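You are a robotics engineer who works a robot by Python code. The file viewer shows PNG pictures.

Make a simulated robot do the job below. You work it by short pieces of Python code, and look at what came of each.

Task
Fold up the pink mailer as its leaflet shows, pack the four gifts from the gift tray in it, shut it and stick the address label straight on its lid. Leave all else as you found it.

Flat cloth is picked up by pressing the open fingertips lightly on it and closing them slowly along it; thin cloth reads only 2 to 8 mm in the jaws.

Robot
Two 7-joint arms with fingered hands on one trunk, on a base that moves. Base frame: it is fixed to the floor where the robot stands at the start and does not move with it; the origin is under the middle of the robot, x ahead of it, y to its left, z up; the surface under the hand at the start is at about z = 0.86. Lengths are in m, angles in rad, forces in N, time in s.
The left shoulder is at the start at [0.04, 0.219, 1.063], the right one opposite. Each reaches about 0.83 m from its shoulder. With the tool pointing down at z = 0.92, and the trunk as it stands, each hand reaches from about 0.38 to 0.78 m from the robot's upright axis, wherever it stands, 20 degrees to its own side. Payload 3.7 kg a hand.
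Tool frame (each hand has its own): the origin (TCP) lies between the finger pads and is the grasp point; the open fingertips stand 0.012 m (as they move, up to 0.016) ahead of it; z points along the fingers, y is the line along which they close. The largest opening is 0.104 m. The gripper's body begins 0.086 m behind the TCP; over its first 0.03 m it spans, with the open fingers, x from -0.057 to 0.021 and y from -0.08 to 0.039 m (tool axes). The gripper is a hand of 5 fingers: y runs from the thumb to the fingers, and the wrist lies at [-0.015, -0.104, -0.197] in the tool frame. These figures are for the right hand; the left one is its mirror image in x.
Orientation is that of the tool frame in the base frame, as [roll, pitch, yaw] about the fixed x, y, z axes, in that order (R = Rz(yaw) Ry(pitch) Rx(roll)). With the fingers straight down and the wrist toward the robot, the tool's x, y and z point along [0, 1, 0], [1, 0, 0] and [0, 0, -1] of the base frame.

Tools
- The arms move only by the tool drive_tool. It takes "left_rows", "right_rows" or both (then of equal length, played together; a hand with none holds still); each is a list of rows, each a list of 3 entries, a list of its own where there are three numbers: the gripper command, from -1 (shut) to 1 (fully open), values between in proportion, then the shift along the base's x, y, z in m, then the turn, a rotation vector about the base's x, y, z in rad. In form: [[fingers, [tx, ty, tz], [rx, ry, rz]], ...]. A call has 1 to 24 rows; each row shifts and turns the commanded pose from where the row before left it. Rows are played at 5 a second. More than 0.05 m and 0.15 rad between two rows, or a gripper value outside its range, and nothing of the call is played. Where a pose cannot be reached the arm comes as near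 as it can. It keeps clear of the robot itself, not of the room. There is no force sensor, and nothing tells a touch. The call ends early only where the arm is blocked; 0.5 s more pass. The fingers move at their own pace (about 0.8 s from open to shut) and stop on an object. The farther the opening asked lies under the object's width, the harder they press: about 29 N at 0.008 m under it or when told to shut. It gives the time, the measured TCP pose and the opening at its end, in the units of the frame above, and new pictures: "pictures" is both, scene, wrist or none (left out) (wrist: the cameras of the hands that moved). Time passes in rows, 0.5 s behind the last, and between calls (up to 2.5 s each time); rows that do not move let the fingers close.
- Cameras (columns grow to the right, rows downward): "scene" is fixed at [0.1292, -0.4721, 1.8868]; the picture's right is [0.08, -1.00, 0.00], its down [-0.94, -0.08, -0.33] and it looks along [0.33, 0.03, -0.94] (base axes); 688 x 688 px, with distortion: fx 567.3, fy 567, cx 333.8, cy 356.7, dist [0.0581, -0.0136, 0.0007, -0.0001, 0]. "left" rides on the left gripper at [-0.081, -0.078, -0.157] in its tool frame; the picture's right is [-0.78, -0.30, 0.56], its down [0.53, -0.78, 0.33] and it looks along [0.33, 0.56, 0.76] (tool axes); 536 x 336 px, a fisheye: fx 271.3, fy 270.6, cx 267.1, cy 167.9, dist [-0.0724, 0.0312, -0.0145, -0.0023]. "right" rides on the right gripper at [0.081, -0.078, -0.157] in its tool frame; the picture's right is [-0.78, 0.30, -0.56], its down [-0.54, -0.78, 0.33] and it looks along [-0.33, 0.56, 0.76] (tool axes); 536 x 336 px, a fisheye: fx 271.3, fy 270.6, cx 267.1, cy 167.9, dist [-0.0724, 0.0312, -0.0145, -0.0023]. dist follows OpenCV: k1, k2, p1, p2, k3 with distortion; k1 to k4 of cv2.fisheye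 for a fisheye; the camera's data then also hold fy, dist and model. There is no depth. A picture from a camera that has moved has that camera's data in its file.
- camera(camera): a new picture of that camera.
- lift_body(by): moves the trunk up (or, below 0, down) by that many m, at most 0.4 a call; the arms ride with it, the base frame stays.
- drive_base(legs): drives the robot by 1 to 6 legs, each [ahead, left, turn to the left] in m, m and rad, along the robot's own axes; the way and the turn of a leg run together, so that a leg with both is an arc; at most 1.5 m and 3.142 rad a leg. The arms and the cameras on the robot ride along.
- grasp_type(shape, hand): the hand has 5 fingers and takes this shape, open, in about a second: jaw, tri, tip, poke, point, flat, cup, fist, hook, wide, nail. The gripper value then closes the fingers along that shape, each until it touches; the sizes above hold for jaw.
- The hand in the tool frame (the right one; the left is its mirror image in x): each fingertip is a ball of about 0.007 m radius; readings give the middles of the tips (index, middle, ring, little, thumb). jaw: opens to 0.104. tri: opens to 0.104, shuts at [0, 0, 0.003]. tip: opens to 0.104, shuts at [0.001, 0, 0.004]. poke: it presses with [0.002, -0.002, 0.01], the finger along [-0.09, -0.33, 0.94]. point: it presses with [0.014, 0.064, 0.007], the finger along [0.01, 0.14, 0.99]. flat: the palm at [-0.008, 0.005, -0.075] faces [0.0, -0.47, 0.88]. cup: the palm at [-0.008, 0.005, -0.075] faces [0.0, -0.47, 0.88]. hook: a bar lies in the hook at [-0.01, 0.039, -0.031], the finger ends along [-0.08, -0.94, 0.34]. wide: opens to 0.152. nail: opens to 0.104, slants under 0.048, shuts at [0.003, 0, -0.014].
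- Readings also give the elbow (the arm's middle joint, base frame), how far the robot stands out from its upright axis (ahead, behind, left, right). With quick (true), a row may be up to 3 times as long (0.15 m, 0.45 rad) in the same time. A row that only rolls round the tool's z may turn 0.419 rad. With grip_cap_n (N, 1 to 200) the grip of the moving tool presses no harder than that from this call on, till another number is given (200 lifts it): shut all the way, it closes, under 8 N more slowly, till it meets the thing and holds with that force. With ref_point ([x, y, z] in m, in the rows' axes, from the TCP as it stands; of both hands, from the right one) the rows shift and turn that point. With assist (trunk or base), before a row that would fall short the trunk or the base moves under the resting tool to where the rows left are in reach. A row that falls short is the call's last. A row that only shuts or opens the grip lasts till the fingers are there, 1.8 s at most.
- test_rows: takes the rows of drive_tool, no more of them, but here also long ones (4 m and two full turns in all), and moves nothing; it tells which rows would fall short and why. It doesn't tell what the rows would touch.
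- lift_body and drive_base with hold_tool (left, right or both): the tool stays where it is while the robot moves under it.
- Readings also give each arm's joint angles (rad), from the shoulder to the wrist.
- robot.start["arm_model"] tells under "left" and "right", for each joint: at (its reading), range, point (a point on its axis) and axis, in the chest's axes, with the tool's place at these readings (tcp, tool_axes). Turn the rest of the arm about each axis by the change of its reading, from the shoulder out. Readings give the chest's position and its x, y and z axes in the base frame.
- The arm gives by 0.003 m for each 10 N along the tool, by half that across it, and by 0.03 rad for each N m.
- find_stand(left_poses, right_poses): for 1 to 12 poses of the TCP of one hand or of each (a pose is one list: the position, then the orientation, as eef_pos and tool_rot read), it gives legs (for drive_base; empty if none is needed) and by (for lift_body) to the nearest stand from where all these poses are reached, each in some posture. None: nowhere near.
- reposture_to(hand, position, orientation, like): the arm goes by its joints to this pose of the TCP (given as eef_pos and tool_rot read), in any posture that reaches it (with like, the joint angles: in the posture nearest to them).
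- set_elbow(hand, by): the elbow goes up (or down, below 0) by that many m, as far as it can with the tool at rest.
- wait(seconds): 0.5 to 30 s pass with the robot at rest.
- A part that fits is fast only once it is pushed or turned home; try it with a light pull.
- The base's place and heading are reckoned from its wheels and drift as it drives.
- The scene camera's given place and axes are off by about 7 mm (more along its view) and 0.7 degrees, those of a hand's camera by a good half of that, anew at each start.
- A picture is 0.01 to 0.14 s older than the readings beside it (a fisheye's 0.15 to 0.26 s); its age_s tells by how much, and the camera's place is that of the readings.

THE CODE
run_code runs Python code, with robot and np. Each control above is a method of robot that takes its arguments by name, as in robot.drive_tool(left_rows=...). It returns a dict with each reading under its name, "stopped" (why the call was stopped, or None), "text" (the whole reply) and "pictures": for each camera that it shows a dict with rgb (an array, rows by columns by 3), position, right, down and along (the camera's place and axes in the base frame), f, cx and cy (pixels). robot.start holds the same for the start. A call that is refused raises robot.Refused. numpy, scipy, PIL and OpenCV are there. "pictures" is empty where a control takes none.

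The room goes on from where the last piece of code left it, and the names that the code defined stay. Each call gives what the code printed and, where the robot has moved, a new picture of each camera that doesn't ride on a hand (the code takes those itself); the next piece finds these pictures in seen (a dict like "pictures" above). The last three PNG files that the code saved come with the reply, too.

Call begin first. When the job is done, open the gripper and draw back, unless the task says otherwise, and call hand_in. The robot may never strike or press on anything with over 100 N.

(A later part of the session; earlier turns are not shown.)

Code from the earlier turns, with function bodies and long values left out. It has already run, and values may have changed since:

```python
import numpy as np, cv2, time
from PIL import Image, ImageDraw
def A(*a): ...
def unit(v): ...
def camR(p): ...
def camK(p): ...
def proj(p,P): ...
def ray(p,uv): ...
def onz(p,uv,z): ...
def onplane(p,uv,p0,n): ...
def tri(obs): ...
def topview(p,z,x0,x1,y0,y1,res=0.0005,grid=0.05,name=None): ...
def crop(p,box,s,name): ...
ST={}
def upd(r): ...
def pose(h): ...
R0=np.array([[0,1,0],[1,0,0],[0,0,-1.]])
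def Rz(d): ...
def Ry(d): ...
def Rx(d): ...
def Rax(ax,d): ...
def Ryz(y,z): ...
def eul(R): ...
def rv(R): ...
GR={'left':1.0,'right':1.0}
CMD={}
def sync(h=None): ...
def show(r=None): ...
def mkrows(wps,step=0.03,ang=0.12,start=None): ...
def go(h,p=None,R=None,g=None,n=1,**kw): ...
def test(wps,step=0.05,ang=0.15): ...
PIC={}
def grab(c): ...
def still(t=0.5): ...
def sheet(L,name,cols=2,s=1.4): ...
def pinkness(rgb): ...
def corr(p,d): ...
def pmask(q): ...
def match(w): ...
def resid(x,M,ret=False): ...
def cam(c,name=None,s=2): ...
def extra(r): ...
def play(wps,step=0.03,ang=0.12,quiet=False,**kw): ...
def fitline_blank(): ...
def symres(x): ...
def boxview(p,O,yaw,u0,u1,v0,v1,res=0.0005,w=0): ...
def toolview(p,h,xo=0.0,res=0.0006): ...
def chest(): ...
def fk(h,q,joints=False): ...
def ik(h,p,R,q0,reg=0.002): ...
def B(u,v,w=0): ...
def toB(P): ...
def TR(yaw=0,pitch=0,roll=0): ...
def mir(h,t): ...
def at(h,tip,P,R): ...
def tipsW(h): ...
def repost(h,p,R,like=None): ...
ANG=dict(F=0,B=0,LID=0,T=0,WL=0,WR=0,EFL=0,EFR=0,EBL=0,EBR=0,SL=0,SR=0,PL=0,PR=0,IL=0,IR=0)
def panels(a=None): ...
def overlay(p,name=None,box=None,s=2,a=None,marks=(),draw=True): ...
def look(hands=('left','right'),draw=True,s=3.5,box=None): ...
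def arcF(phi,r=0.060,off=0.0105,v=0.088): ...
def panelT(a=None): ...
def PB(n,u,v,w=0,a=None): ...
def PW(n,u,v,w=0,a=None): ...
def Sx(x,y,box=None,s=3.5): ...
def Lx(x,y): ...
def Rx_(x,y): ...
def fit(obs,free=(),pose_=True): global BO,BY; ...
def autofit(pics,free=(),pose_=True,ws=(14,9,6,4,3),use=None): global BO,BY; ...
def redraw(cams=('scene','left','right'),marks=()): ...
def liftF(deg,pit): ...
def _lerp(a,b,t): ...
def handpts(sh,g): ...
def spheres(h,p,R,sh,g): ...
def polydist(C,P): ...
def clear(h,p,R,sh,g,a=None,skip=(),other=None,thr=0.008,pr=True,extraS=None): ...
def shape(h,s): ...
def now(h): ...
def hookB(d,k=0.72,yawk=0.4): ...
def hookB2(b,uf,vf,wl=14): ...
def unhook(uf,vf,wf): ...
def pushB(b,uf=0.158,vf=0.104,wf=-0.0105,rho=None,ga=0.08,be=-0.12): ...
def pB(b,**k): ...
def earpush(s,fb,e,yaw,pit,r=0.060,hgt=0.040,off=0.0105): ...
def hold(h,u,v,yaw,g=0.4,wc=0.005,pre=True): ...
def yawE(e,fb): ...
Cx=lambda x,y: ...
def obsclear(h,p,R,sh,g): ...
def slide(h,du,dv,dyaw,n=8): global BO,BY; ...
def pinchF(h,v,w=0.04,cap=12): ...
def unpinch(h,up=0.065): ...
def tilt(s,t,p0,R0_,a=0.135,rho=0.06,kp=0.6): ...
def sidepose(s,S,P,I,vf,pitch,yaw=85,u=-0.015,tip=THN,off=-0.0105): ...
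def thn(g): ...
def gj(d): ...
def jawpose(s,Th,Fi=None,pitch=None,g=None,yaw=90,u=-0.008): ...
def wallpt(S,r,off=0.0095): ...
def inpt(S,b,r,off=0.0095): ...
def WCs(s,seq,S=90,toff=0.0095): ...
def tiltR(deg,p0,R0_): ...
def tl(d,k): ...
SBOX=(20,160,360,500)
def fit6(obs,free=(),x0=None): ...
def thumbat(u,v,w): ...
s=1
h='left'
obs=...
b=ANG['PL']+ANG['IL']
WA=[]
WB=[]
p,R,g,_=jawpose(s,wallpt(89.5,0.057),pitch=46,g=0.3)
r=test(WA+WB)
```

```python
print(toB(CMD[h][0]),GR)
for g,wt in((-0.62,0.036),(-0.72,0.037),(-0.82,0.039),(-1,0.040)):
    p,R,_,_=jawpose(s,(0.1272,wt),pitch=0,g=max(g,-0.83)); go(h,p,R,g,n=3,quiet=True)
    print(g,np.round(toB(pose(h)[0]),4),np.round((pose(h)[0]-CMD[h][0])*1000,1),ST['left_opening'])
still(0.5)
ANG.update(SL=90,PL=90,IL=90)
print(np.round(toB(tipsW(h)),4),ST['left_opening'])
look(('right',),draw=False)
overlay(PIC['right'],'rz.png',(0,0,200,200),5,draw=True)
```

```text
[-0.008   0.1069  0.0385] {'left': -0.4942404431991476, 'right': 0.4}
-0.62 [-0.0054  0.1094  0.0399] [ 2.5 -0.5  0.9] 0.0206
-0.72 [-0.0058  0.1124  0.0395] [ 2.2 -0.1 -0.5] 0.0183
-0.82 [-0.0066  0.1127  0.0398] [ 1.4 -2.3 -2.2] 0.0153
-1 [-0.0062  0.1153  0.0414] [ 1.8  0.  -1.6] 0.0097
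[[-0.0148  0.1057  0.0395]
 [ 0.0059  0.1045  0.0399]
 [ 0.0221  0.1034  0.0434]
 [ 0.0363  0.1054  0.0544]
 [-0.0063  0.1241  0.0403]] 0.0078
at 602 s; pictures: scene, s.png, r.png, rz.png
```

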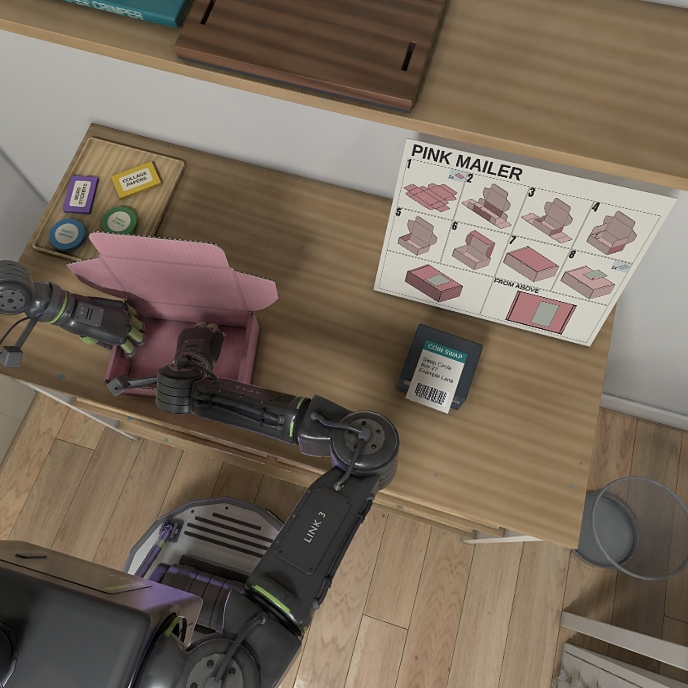

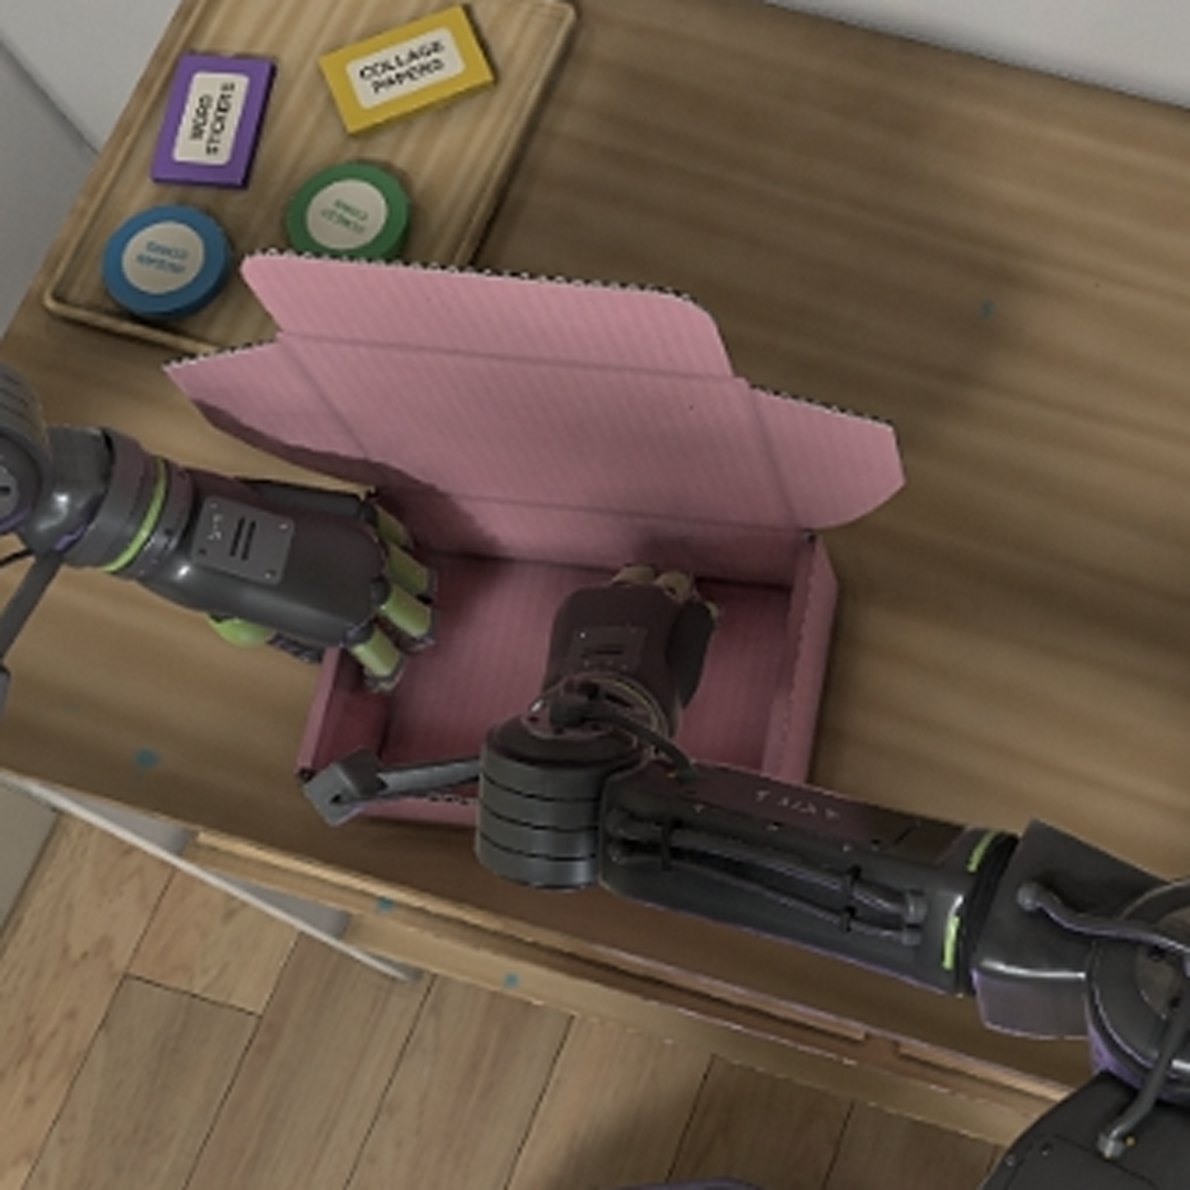

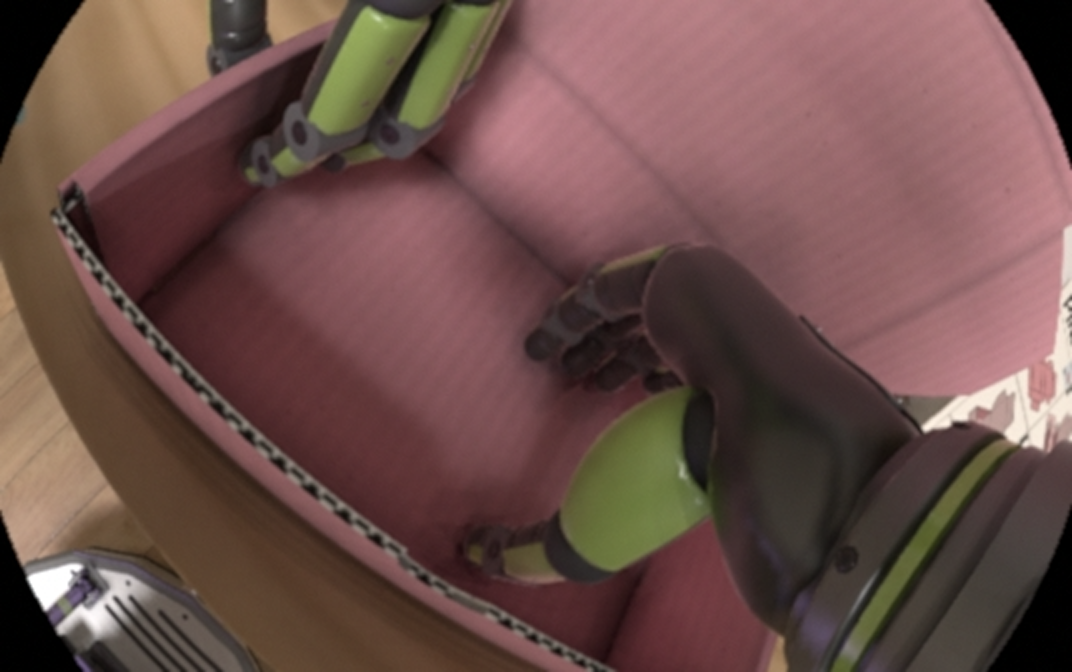

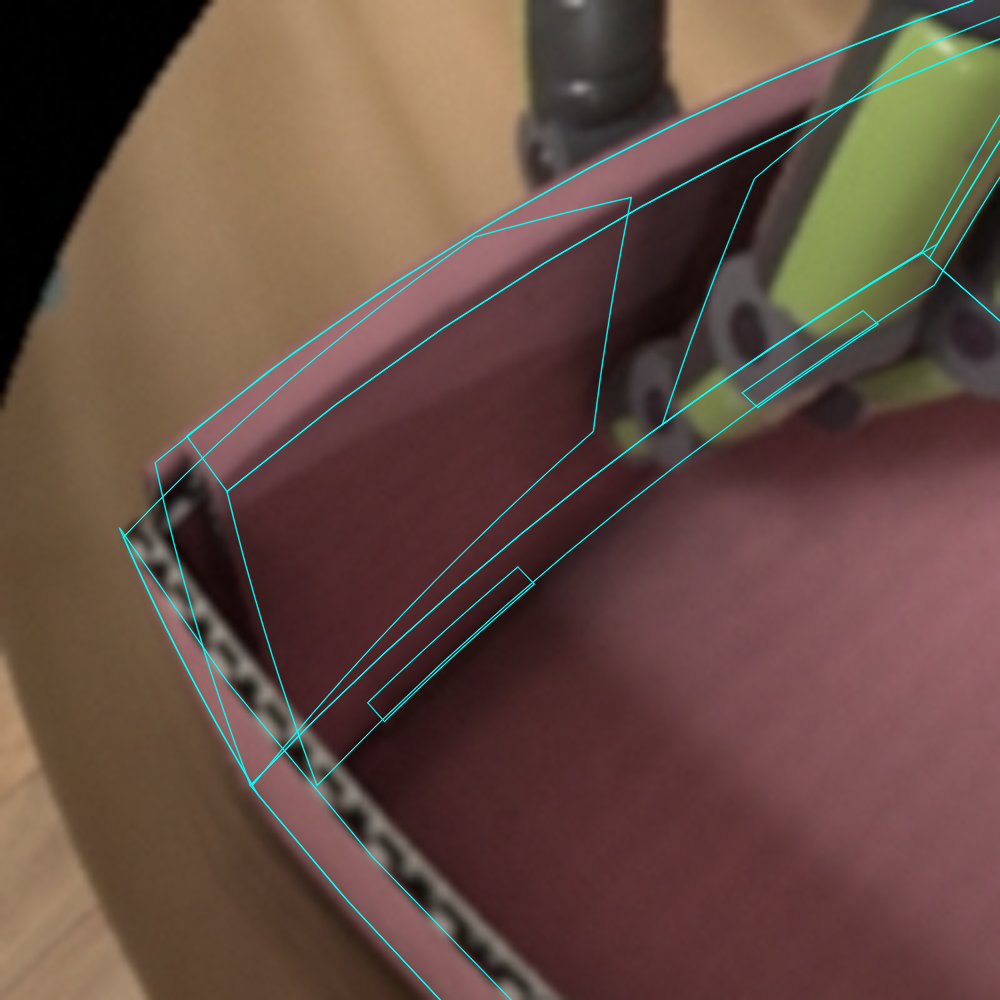

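```python
p,R=CMD[h]
go(h,p+A(0,0,-0.007),n=4,quiet=True); print(np.round((pose(h)[0]-CMD[h][0])*1000,1),ST['left_opening'])
im0=overlay(cam('right'),None,(10,40,166,200),4,draw=False)
go(h,p+A(0,0,-0.003),n=2,quiet=True); print(np.round((pose(h)[0]-CMD[h][0])*1000,1),ST['left_opening'])
go(h,g=-0.55,n=5,quiet=True); still(0.5); print(np.round((pose(h)[0]-CMD[h][0])*1000,1),ST['left_opening'])
im1=overlay(cam('right'),None,(10,40,166,200),4,draw=False)
Image.fromarray(np.hstack([im0,im1])).save('rz.png')
```

```text
[ 2.  -1.2  4.5] 0.0077
[1.6 0.  1.2] 0.008
[ 1.3 -1.   1.8] 0.0233
at 606 s; pictures: scene, rz.png
```

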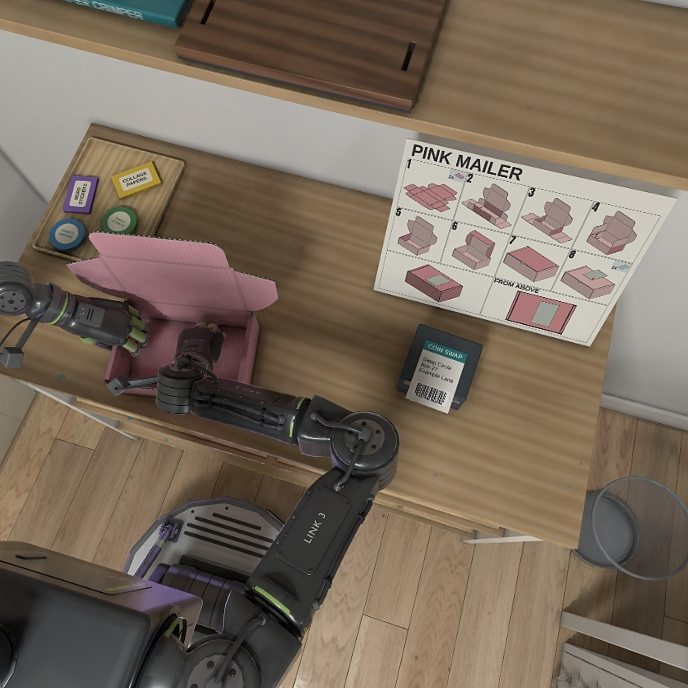

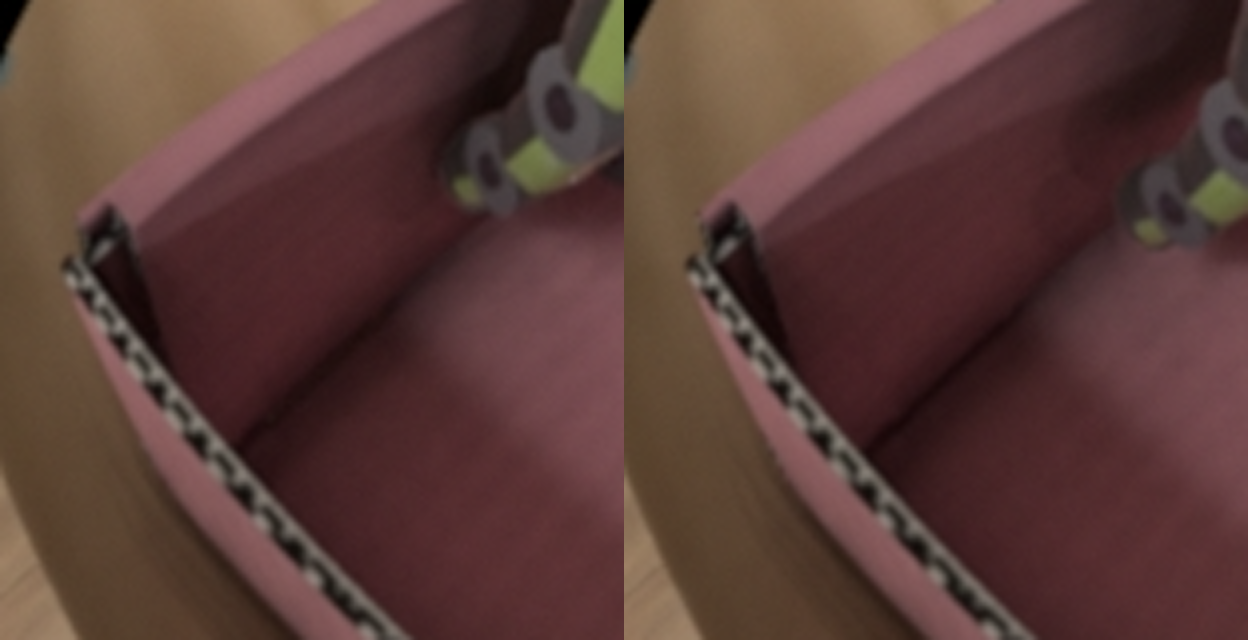

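```python
p,R=CMD['left']
go('left',g=0,n=4,quiet=True)
go('left',p+A(0,0,0.085),step=0.02,quiet=True)
go('left',B(-0.02,0.2,0.16),TR(-80,15),step=0.03,quiet=True)
p,R=CMD['right']
go('right',p+A(0,0,0.02),step=0.01,quiet=True)
go('right',p+A(-0.01,0,0.125),step=0.03,quiet=True)
go('right',B(-0.04,-0.2,0.16),TR(60,15),step=0.03)
autofit([cam('scene'),cam('right'),cam('left')],['B','LID','T','F','WL','WR'],pose_=True,ws=(6,4,3))
overlay(PIC['scene'],'s.png',SBOX,3.5,draw=False); overlay(PIC['left'],'l.png',draw=False); overlay(PIC['right'],'r.png',draw=False)
```

```text
L [0.4397 0.0476 1.0215] [165.    0.1   8.3] open 0.0503  err [ 3.5 -0.9  0.7] ang 0.1 q [ 0.74  1.36 -0.64  1.92  2.11 -1.07 -0.87] elb [0.19 0.37 1.14]
R [ 0.4023 -0.3485  1.0204] [165.    0.1 148.3] open 0.0736  err [-1.3  2.2 -0.4] ang 0.1 q [ 1.41  1.08 -1.39  1.94  1.91 -0.8  -0.52] elb [ 0.09 -0.65  1.17]
t 615.0 stopped None
BO [ 0.4478 -0.1522  0.8608] BY -1.33 {'B': 86.4, 'LID': -0.6, 'T': 2.5, 'F': 86.9, 'WL': 6.9, 'WR': 3.3} n 967 med 0.55
at 615 s; pictures: scene, s.png, l.png, r.png
```

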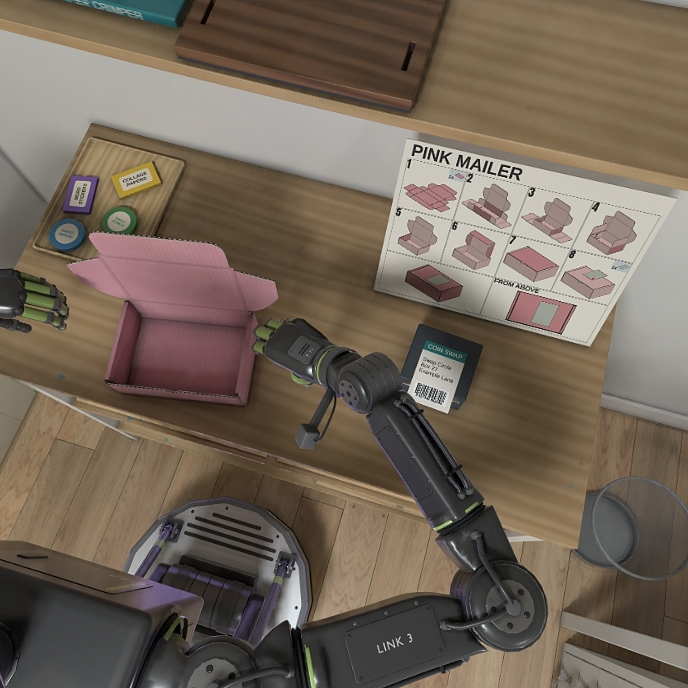

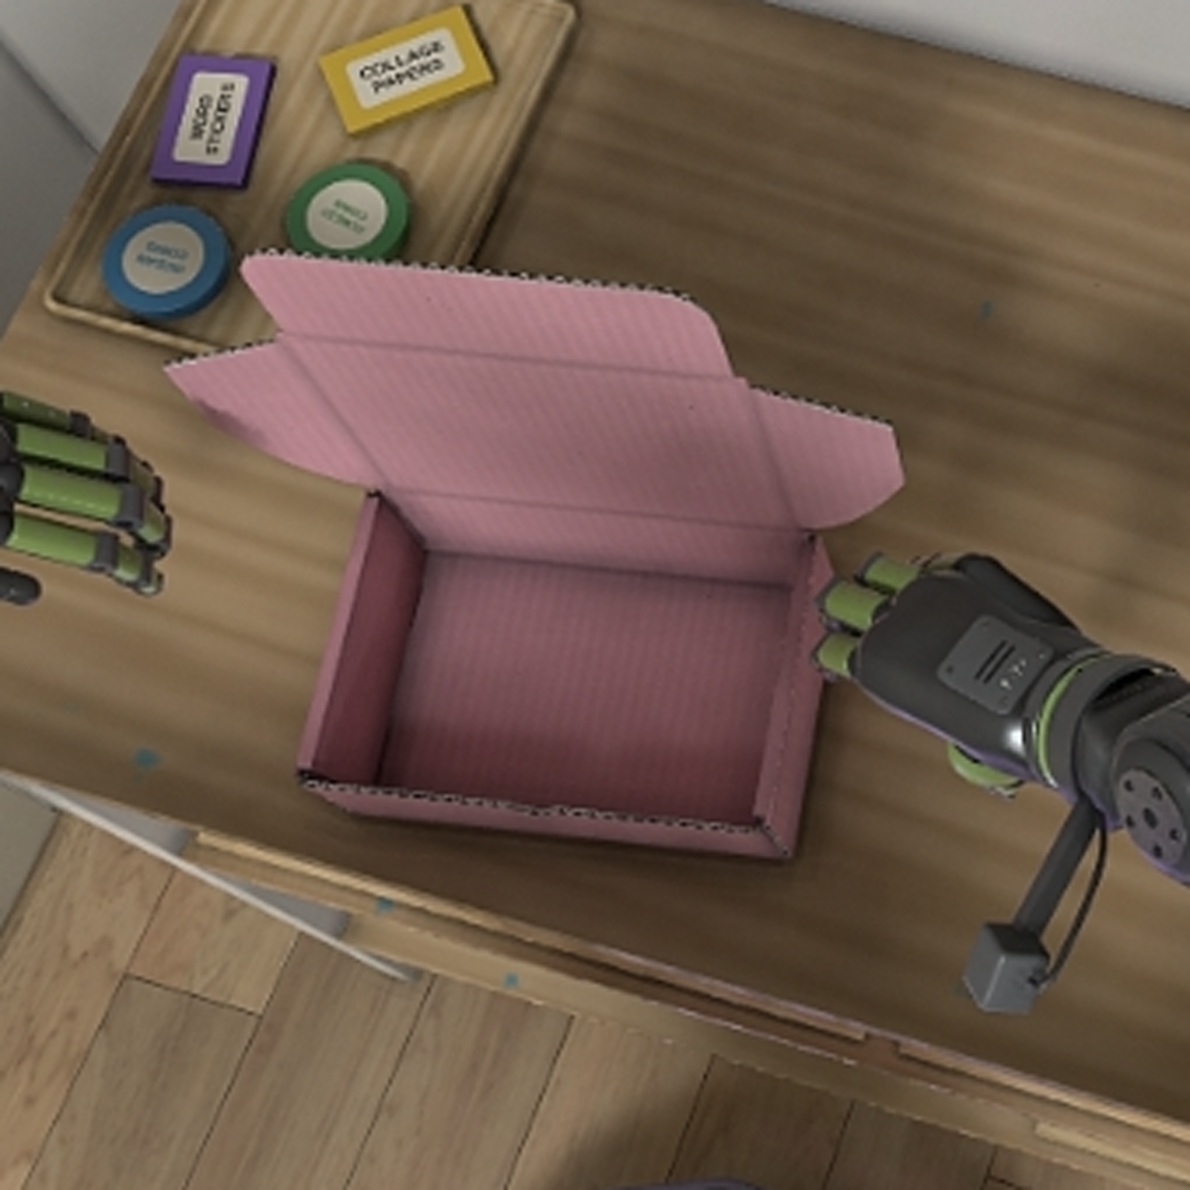

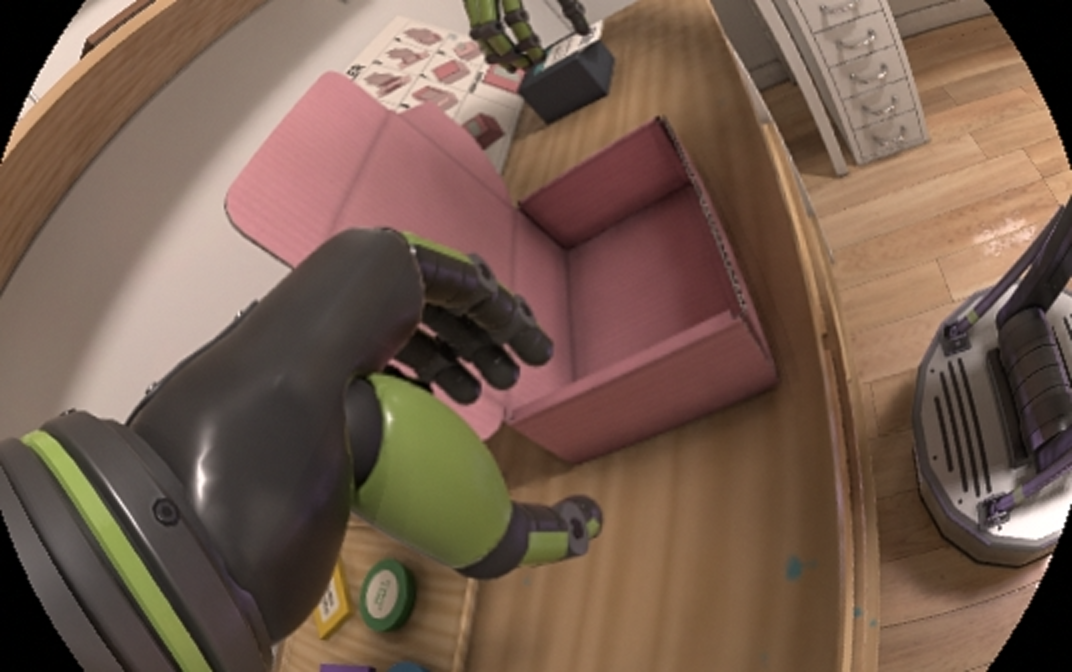

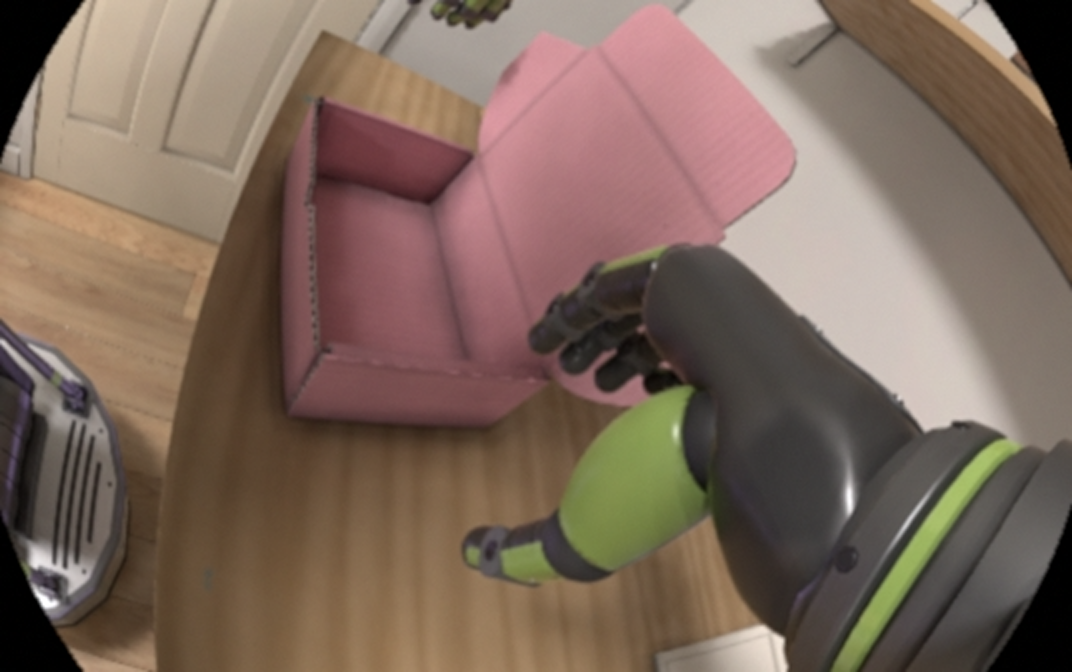

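```python
def TW(yaw=0,pitch=0,roll=0): return Rz(yaw)@Ry(-pitch)@Rx(roll)@R0
print(ST['stands out'],ST['robot x, y, heading'])
Wt=[{'left':(A(0.48,0.16,1.03),TW(-40,15),1)},{'left':(A(0.66,0.19,1.0),TW(-10,25),1)}]
for w in Wt: clear('left',w['left'][0],w['left'][1],'jaw',1,thr=0.05)
r=test(Wt)
if 'every row' in r['text']:
    play(Wt); G1=cam('left'); overlay(G1,'l.png',draw=False); GS=cam('scene'); overlay(GS,'s.png',(20,120,220,290),6,draw=False)
```

```text
[0.516, 0.324, 0.597, 0.559] [-0.0161, -0.1284, -0.197]
   []
   []
every row is in reach
left fingertips at the last pose, as now bent (base frame): [[0.692, 0.178, 1.01], [0.695, 0.194, 1.01], [0.697, 0.211, 1.014], [0.697, 0.226, 1.026], [0.633, 0.194, 0.983]]
L [0.6639 0.1899 1.0019] [155.1   0.1  80. ] open 0.099  err [ 3.9 -0.1  1.9] ang 0.2 q [ 0.64  1.16 -0.52  1.61  0.89 -0.71  0.4 ] elb [0.22 0.35 1.1 ]
R [ 0.403  -0.3486  1.0189] [165.    0.2 148.3] open 0.0736  err [-0.6  2.1 -1.9] ang 0.2 q [ 1.4   1.08 -1.39  1.94  1.91 -0.8  -0.52] elb [ 0.09 -0.65  1.17]
t 618.4 stopped None
at 618 s; pictures: scene, l.png, s.png
```

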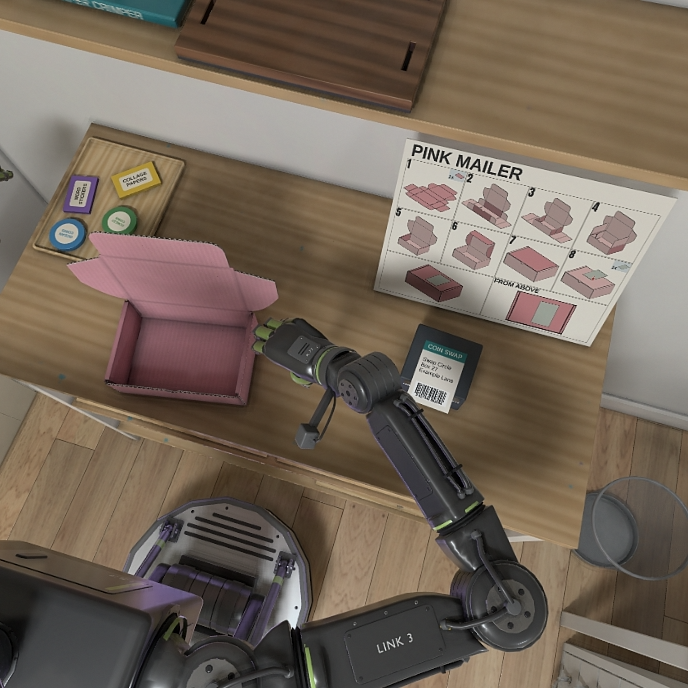

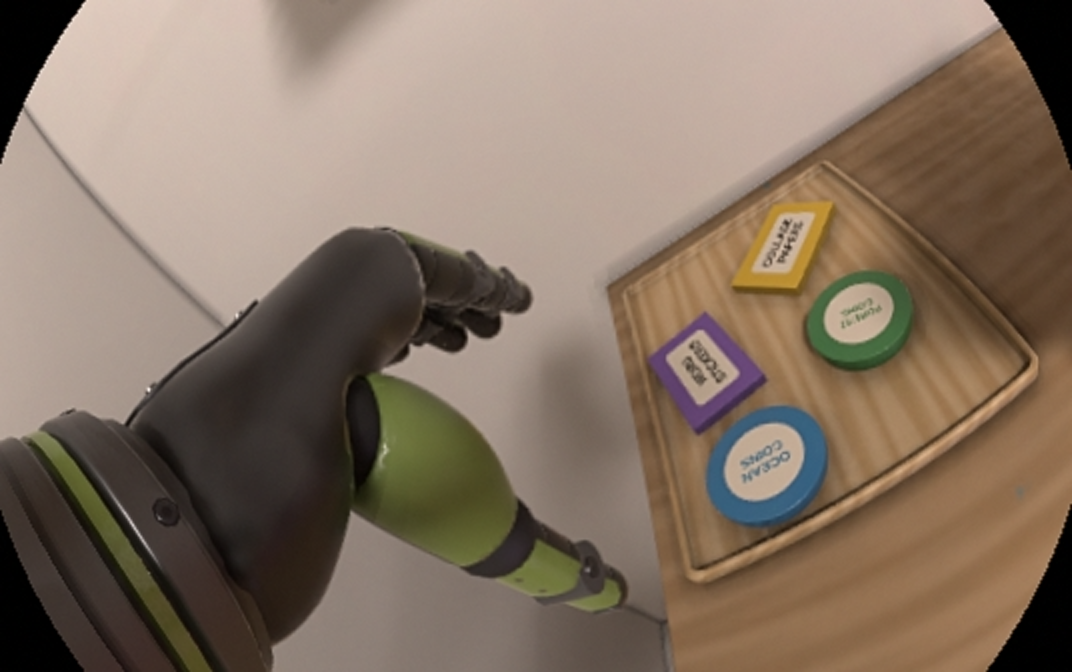

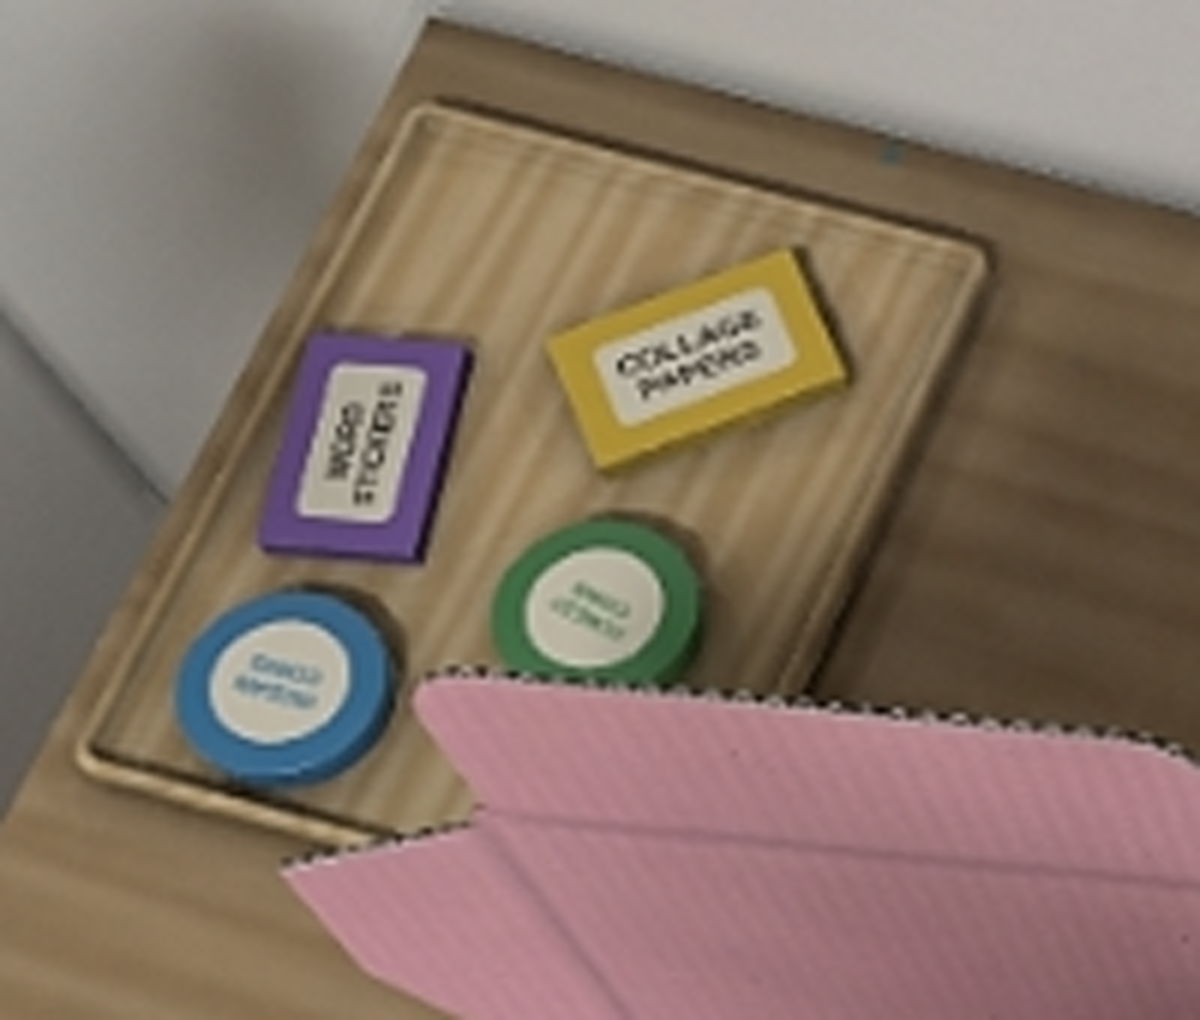

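```python
overlay(G1,'l.png',(295,70,535,300),5,draw=False)
LB=(295,70,535,300); GB=(20,120,220,290)
def Z(p,box,s,x,y): return (p,A((x+0.5)/s-0.5+box[0],(y+0.5)/s-0.5+box[1]))
```

```text
at 618 s; pictures: l.png
```

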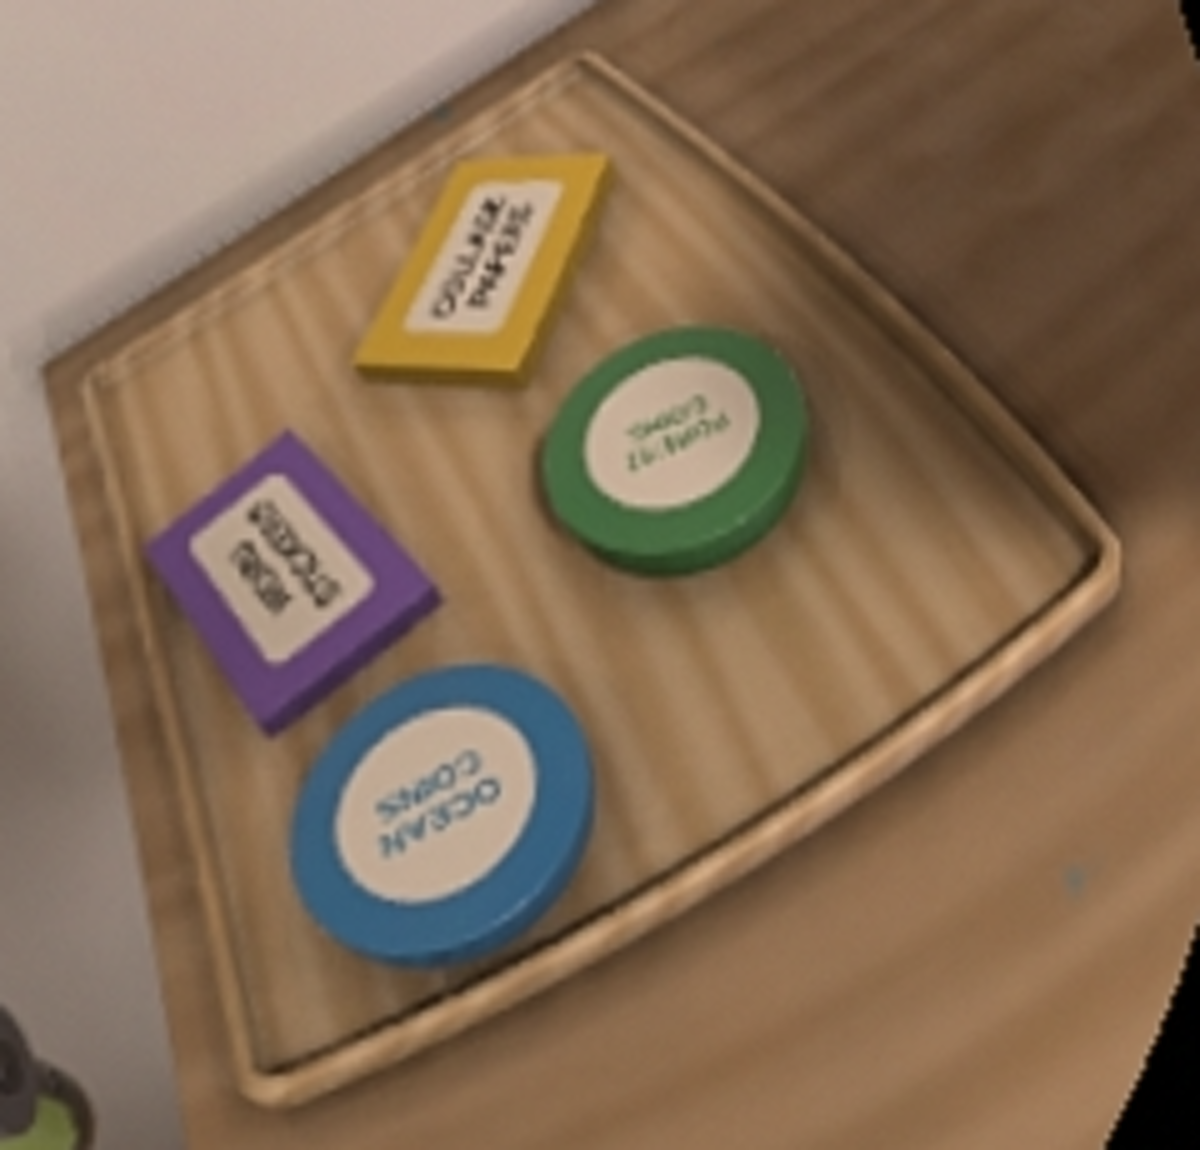

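```python
L=lambda x,y:Z(G1,LB,5,x,y); S_=lambda x,y:Z(GS,GB,6,x,y)
pts=dict(y_bl=((355,364),(544,336)),y_fl=((519,370),(597,466)),y_fr=((609,154),(845,372)),y_br=((457,157),(790,248)),
 p_bl=((146,549),(312,334)),p_br=((289,430),(465,343)),p_fr=((438,588),(415,549)),p_fl=((268,721),(258,539)),
 g_c=((672,431),(595,606)),b_c=((437,803),(279,680)),
 t_fl=((262,1090),(85,757)),t_bl=((92,385),(427,108)),t_br=((583,57),(983,252)),dot=((441,112),(890,152)),tab=((42,368),(430,18)))
GP={}
for k,(a_,b_) in pts.items():
    X,e=tri([L(*a_),S_(*b_)]); GP[k]=X; print(k,X,np.round(e,1))
for c in 'yp':
    Q=np.array([GP[c+'_'+k] for k in('bl','br','fr','fl')]); print(c,Q.mean(0),[round(float(np.linalg.norm(Q[i]-Q[(i+1)%4])),4) for i in range(4)],np.degrees(np.arctan2(*(Q[0]+Q[1]-Q[2]-Q[3])[1::-1])),np.degrees(np.arctan2(*(Q[0]+Q[3]-Q[2]-Q[1])[1::-1])))
# heights from the vertical edges
def vert(top,obs):
    best=min(np.arange(0,0.04,0.0002),key=lambda d:np.linalg.norm(proj(obs[0],top-A(0,0,d))[0]-obs[1])); return best
print('y',vert(GP['y_fl'],L(518,384)),'p',vert(GP['p_fl'],L(274,738)),vert(GP['p_fr'],L(441,600)))
for c,ed in(('g',[(543,465),(600,350),(700,325),(805,410),(735,520),(640,555)]),('b',[(292,850),(350,720),(480,663),(590,770),(520,905),(400,955)])):
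    P=np.array([onz(G1,L(*e)[1],GP[c+'_c'][2])[0] for e in ed]); print(c,np.linalg.norm(P-GP[c+'_c'],axis=1))
print(onz(G1,L(1110,560)[1],0.875))
```

```text
y_bl [0.8327 0.0776 0.8748] [1.2 1. ]
y_fl [0.7817 0.0487 0.876 ] [1.  0.7]
y_fr [ 0.8276 -0.0287  0.8747] [0.7 0.6]
y_br [ 0.8767 -0.0004  0.8763] [0. 0.]
p_bl [0.8281 0.1589 0.8736] [0.8 0.6]
p_br [0.8286 0.1051 0.8741] [0.8 0.6]
p_fr [0.7449 0.1047 0.873 ] [1.7 1.1]
p_fl [0.7427 0.1566 0.876 ] [1.6 1.1]
g_c [0.726  0.0375 0.8784] [0.8 0.5]
b_c [0.6874 0.1351 0.8808] [1.1 0.6]
t_fl [0.6565 0.1956 0.8755] [0.7 0.4]
t_bl [0.9305 0.1431 0.867 ] [0.7 0.7]
t_br [ 0.8845 -0.0665  0.8698] [0.6 0.5]
dot [ 0.9297 -0.0231  0.8623] [0.5 0.5]
tab [0.9749 0.1545 0.8606] [0.5 0.5]
y [0.8297 0.0243 0.8755] [0.0896, 0.0567, 0.09, 0.0586] 29.730672995590044 120.08422406354848
p [0.7861 0.1313 0.8742] [0.0538, 0.0837, 0.052, 0.0855] 0.874736967772698 91.47097787626765
y 0.0056 p 0.0086 0.007
g [0.0338 0.0367 0.0336 0.0359 0.0346 0.0362]
b [0.0331 0.0329 0.0334 0.0351 0.0346 0.0349]
[[ 0.6144 -0.0057  0.875 ]]
at 618 s; pictures: none, as the robot has not moved
```

```python
P0,R0w,J=fk('left',ST['left_joint angles'],True); print('shoulder',J[1][0])
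best=[]
for yaw in (110,120,130,140):
  for pitch in (30,45):
    p=A(0.27,-0.42,1.02); R=TW(yaw,pitch)
    q,e,ea,elb=ik('right',p,R,ST['right_joint angles']); print(yaw,pitch,np.round(q,2),round(e,3),round(ea,3),np.round(elb,2),obsclear('right',p,R,'jaw',0.4))
r=test([{'right':(A(0.33,-0.40,1.04),TW(90,25),0.4)},{'right':(A(0.27,-0.42,1.03),TW(115,35),0.4)}])
```

```text
shoulder [0.0681 0.0824 1.1926]
110 30 [ 1.16  1.14 -1.21  1.64  2.58 -1.65 -1.61] 0.0 0.0 [ 0.06 -0.65  1.14] [('printer', 'wrist', 155), ('label', 't2', 138)]
110 45 [ 1.01  1.09 -1.13  1.5   2.74 -1.75 -1.68] 0.0 0.0 [ 0.07 -0.64  1.11] [('printer', 'wrist', 101), ('label', 'wrist', 90)]
120 30 [ 1.18  1.04 -1.2   1.56  2.54 -1.8  -1.64] 0.0 0.0 [ 0.09 -0.64  1.13] [('printer', 'wrist', 150), ('label', 't2', 135)]
120 45 [ 1.04  0.97 -1.12  1.41  2.69 -1.91 -1.67] 0.0 0.0 [ 0.1  -0.63  1.1 ] [('printer', 'wrist', 95), ('label', 'wrist', 90)]
130 30 [ 1.22  0.95 -1.22  1.5   2.52 -1.94 -1.69] 0.0 0.0 [ 0.12 -0.63  1.13] [('printer', 'wrist', 148), ('label', 't2', 134)]
130 45 [ 1.35  0.91 -1.58  1.33  2.8  -1.99 -1.87] 0.0 0.0 [ 0.14 -0.62  1.15] [('printer', 'wrist', 94), ('label', 'wrist', 90)]
140 30 [ 1.44  0.88 -1.55  1.45  2.58 -1.99 -1.87] 0.0 0.0 [ 0.15 -0.62  1.17] [('printer', 'wrist', 147), ('label', 't2', 135)]
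140 45 [ 1.56  0.83 -1.9   1.37  2.84 -1.99 -2.04] 0.015 0.039 [ 0.16 -0.61  1.18] [('printer', 'wrist', 94), ('label', 'wrist', 93)]
every row is in reach
right fingertips at the last pose, as now bent (base frame): [[0.247, -0.386, 1.051], [0.262, -0.378, 1.051], [0.279, -0.373, 1.053], [0.295, -0.373, 1.066], [0.283, -0.449, 1.002]]
at 618 s; pictures: scene
```

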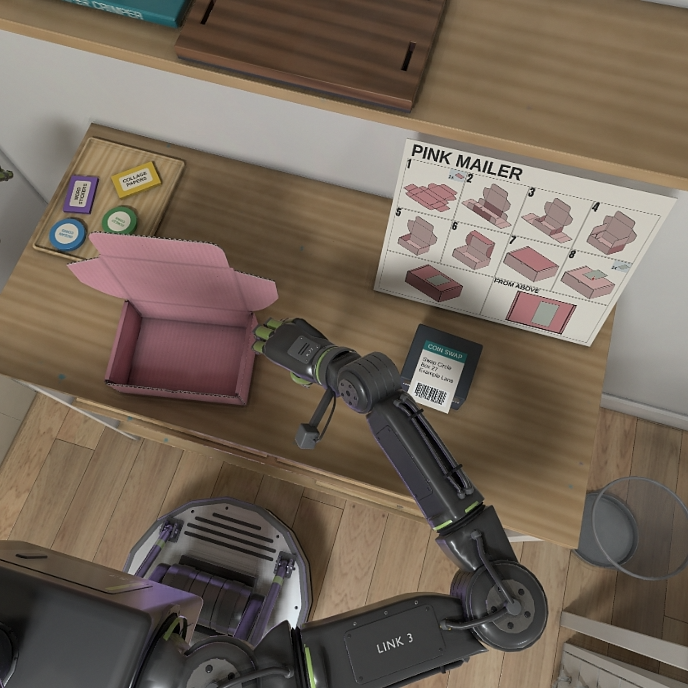

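```python
play([{'right':(A(0.33,-0.40,1.04),TW(90,25),0.4)},{'right':(A(0.27,-0.42,1.03),TW(115,35),0.4)}])
q=cam('right'); im=overlay(q,None,None,2,draw=False)
rx,ry,hd=ST['robot x, y, heading']; RB=lambda a,l,z:A(rx,ry,0)+Rz(np.degrees(hd))@A(a,l,z)
for a,col in((0,(255,255,0)),(0.1,(0,255,0)),(0.2,(0,255,255)),(0.3,(255,0,0))):
    uv=proj(q,[RB(a,0,z) for z in np.arange(0,1.2,0.02)])*2+0.5; uv=uv[uv[:,0]>-5000]; cv2.polylines(im,[uv.astype(np.int32)],False,col,1)
    for z in(0.2,0.4,0.6,0.76,0.86,1.0):
        u=proj(q,RB(a,0,z))[0]*2
        if u[0]>-5000: cv2.putText(im,'%.2f'%z,(int(u[0]),int(u[1])),0,0.4,col,1)
Image.fromarray(im).save('r.png')
```

```text
L [0.6628 0.1888 1.0013] [155.1   0.1  79.9] open 0.099  err [ 2.8 -1.2  1.3] ang 0.2 q [ 0.65  1.16 -0.52  1.61  0.89 -0.71  0.4 ] elb [0.22 0.34 1.09]
R [ 0.2679 -0.4194  1.0277] [ 144.7    0.4 -154.9] open 0.0736  err [-2.1  0.6 -2.3] ang 0.5 q [ 1.18  1.1  -1.22  1.58  2.65 -1.74 -1.64] elb [ 0.07 -0.65  1.13]
t 620.7 stopped None
at 621 s; pictures: scene, r.png
```

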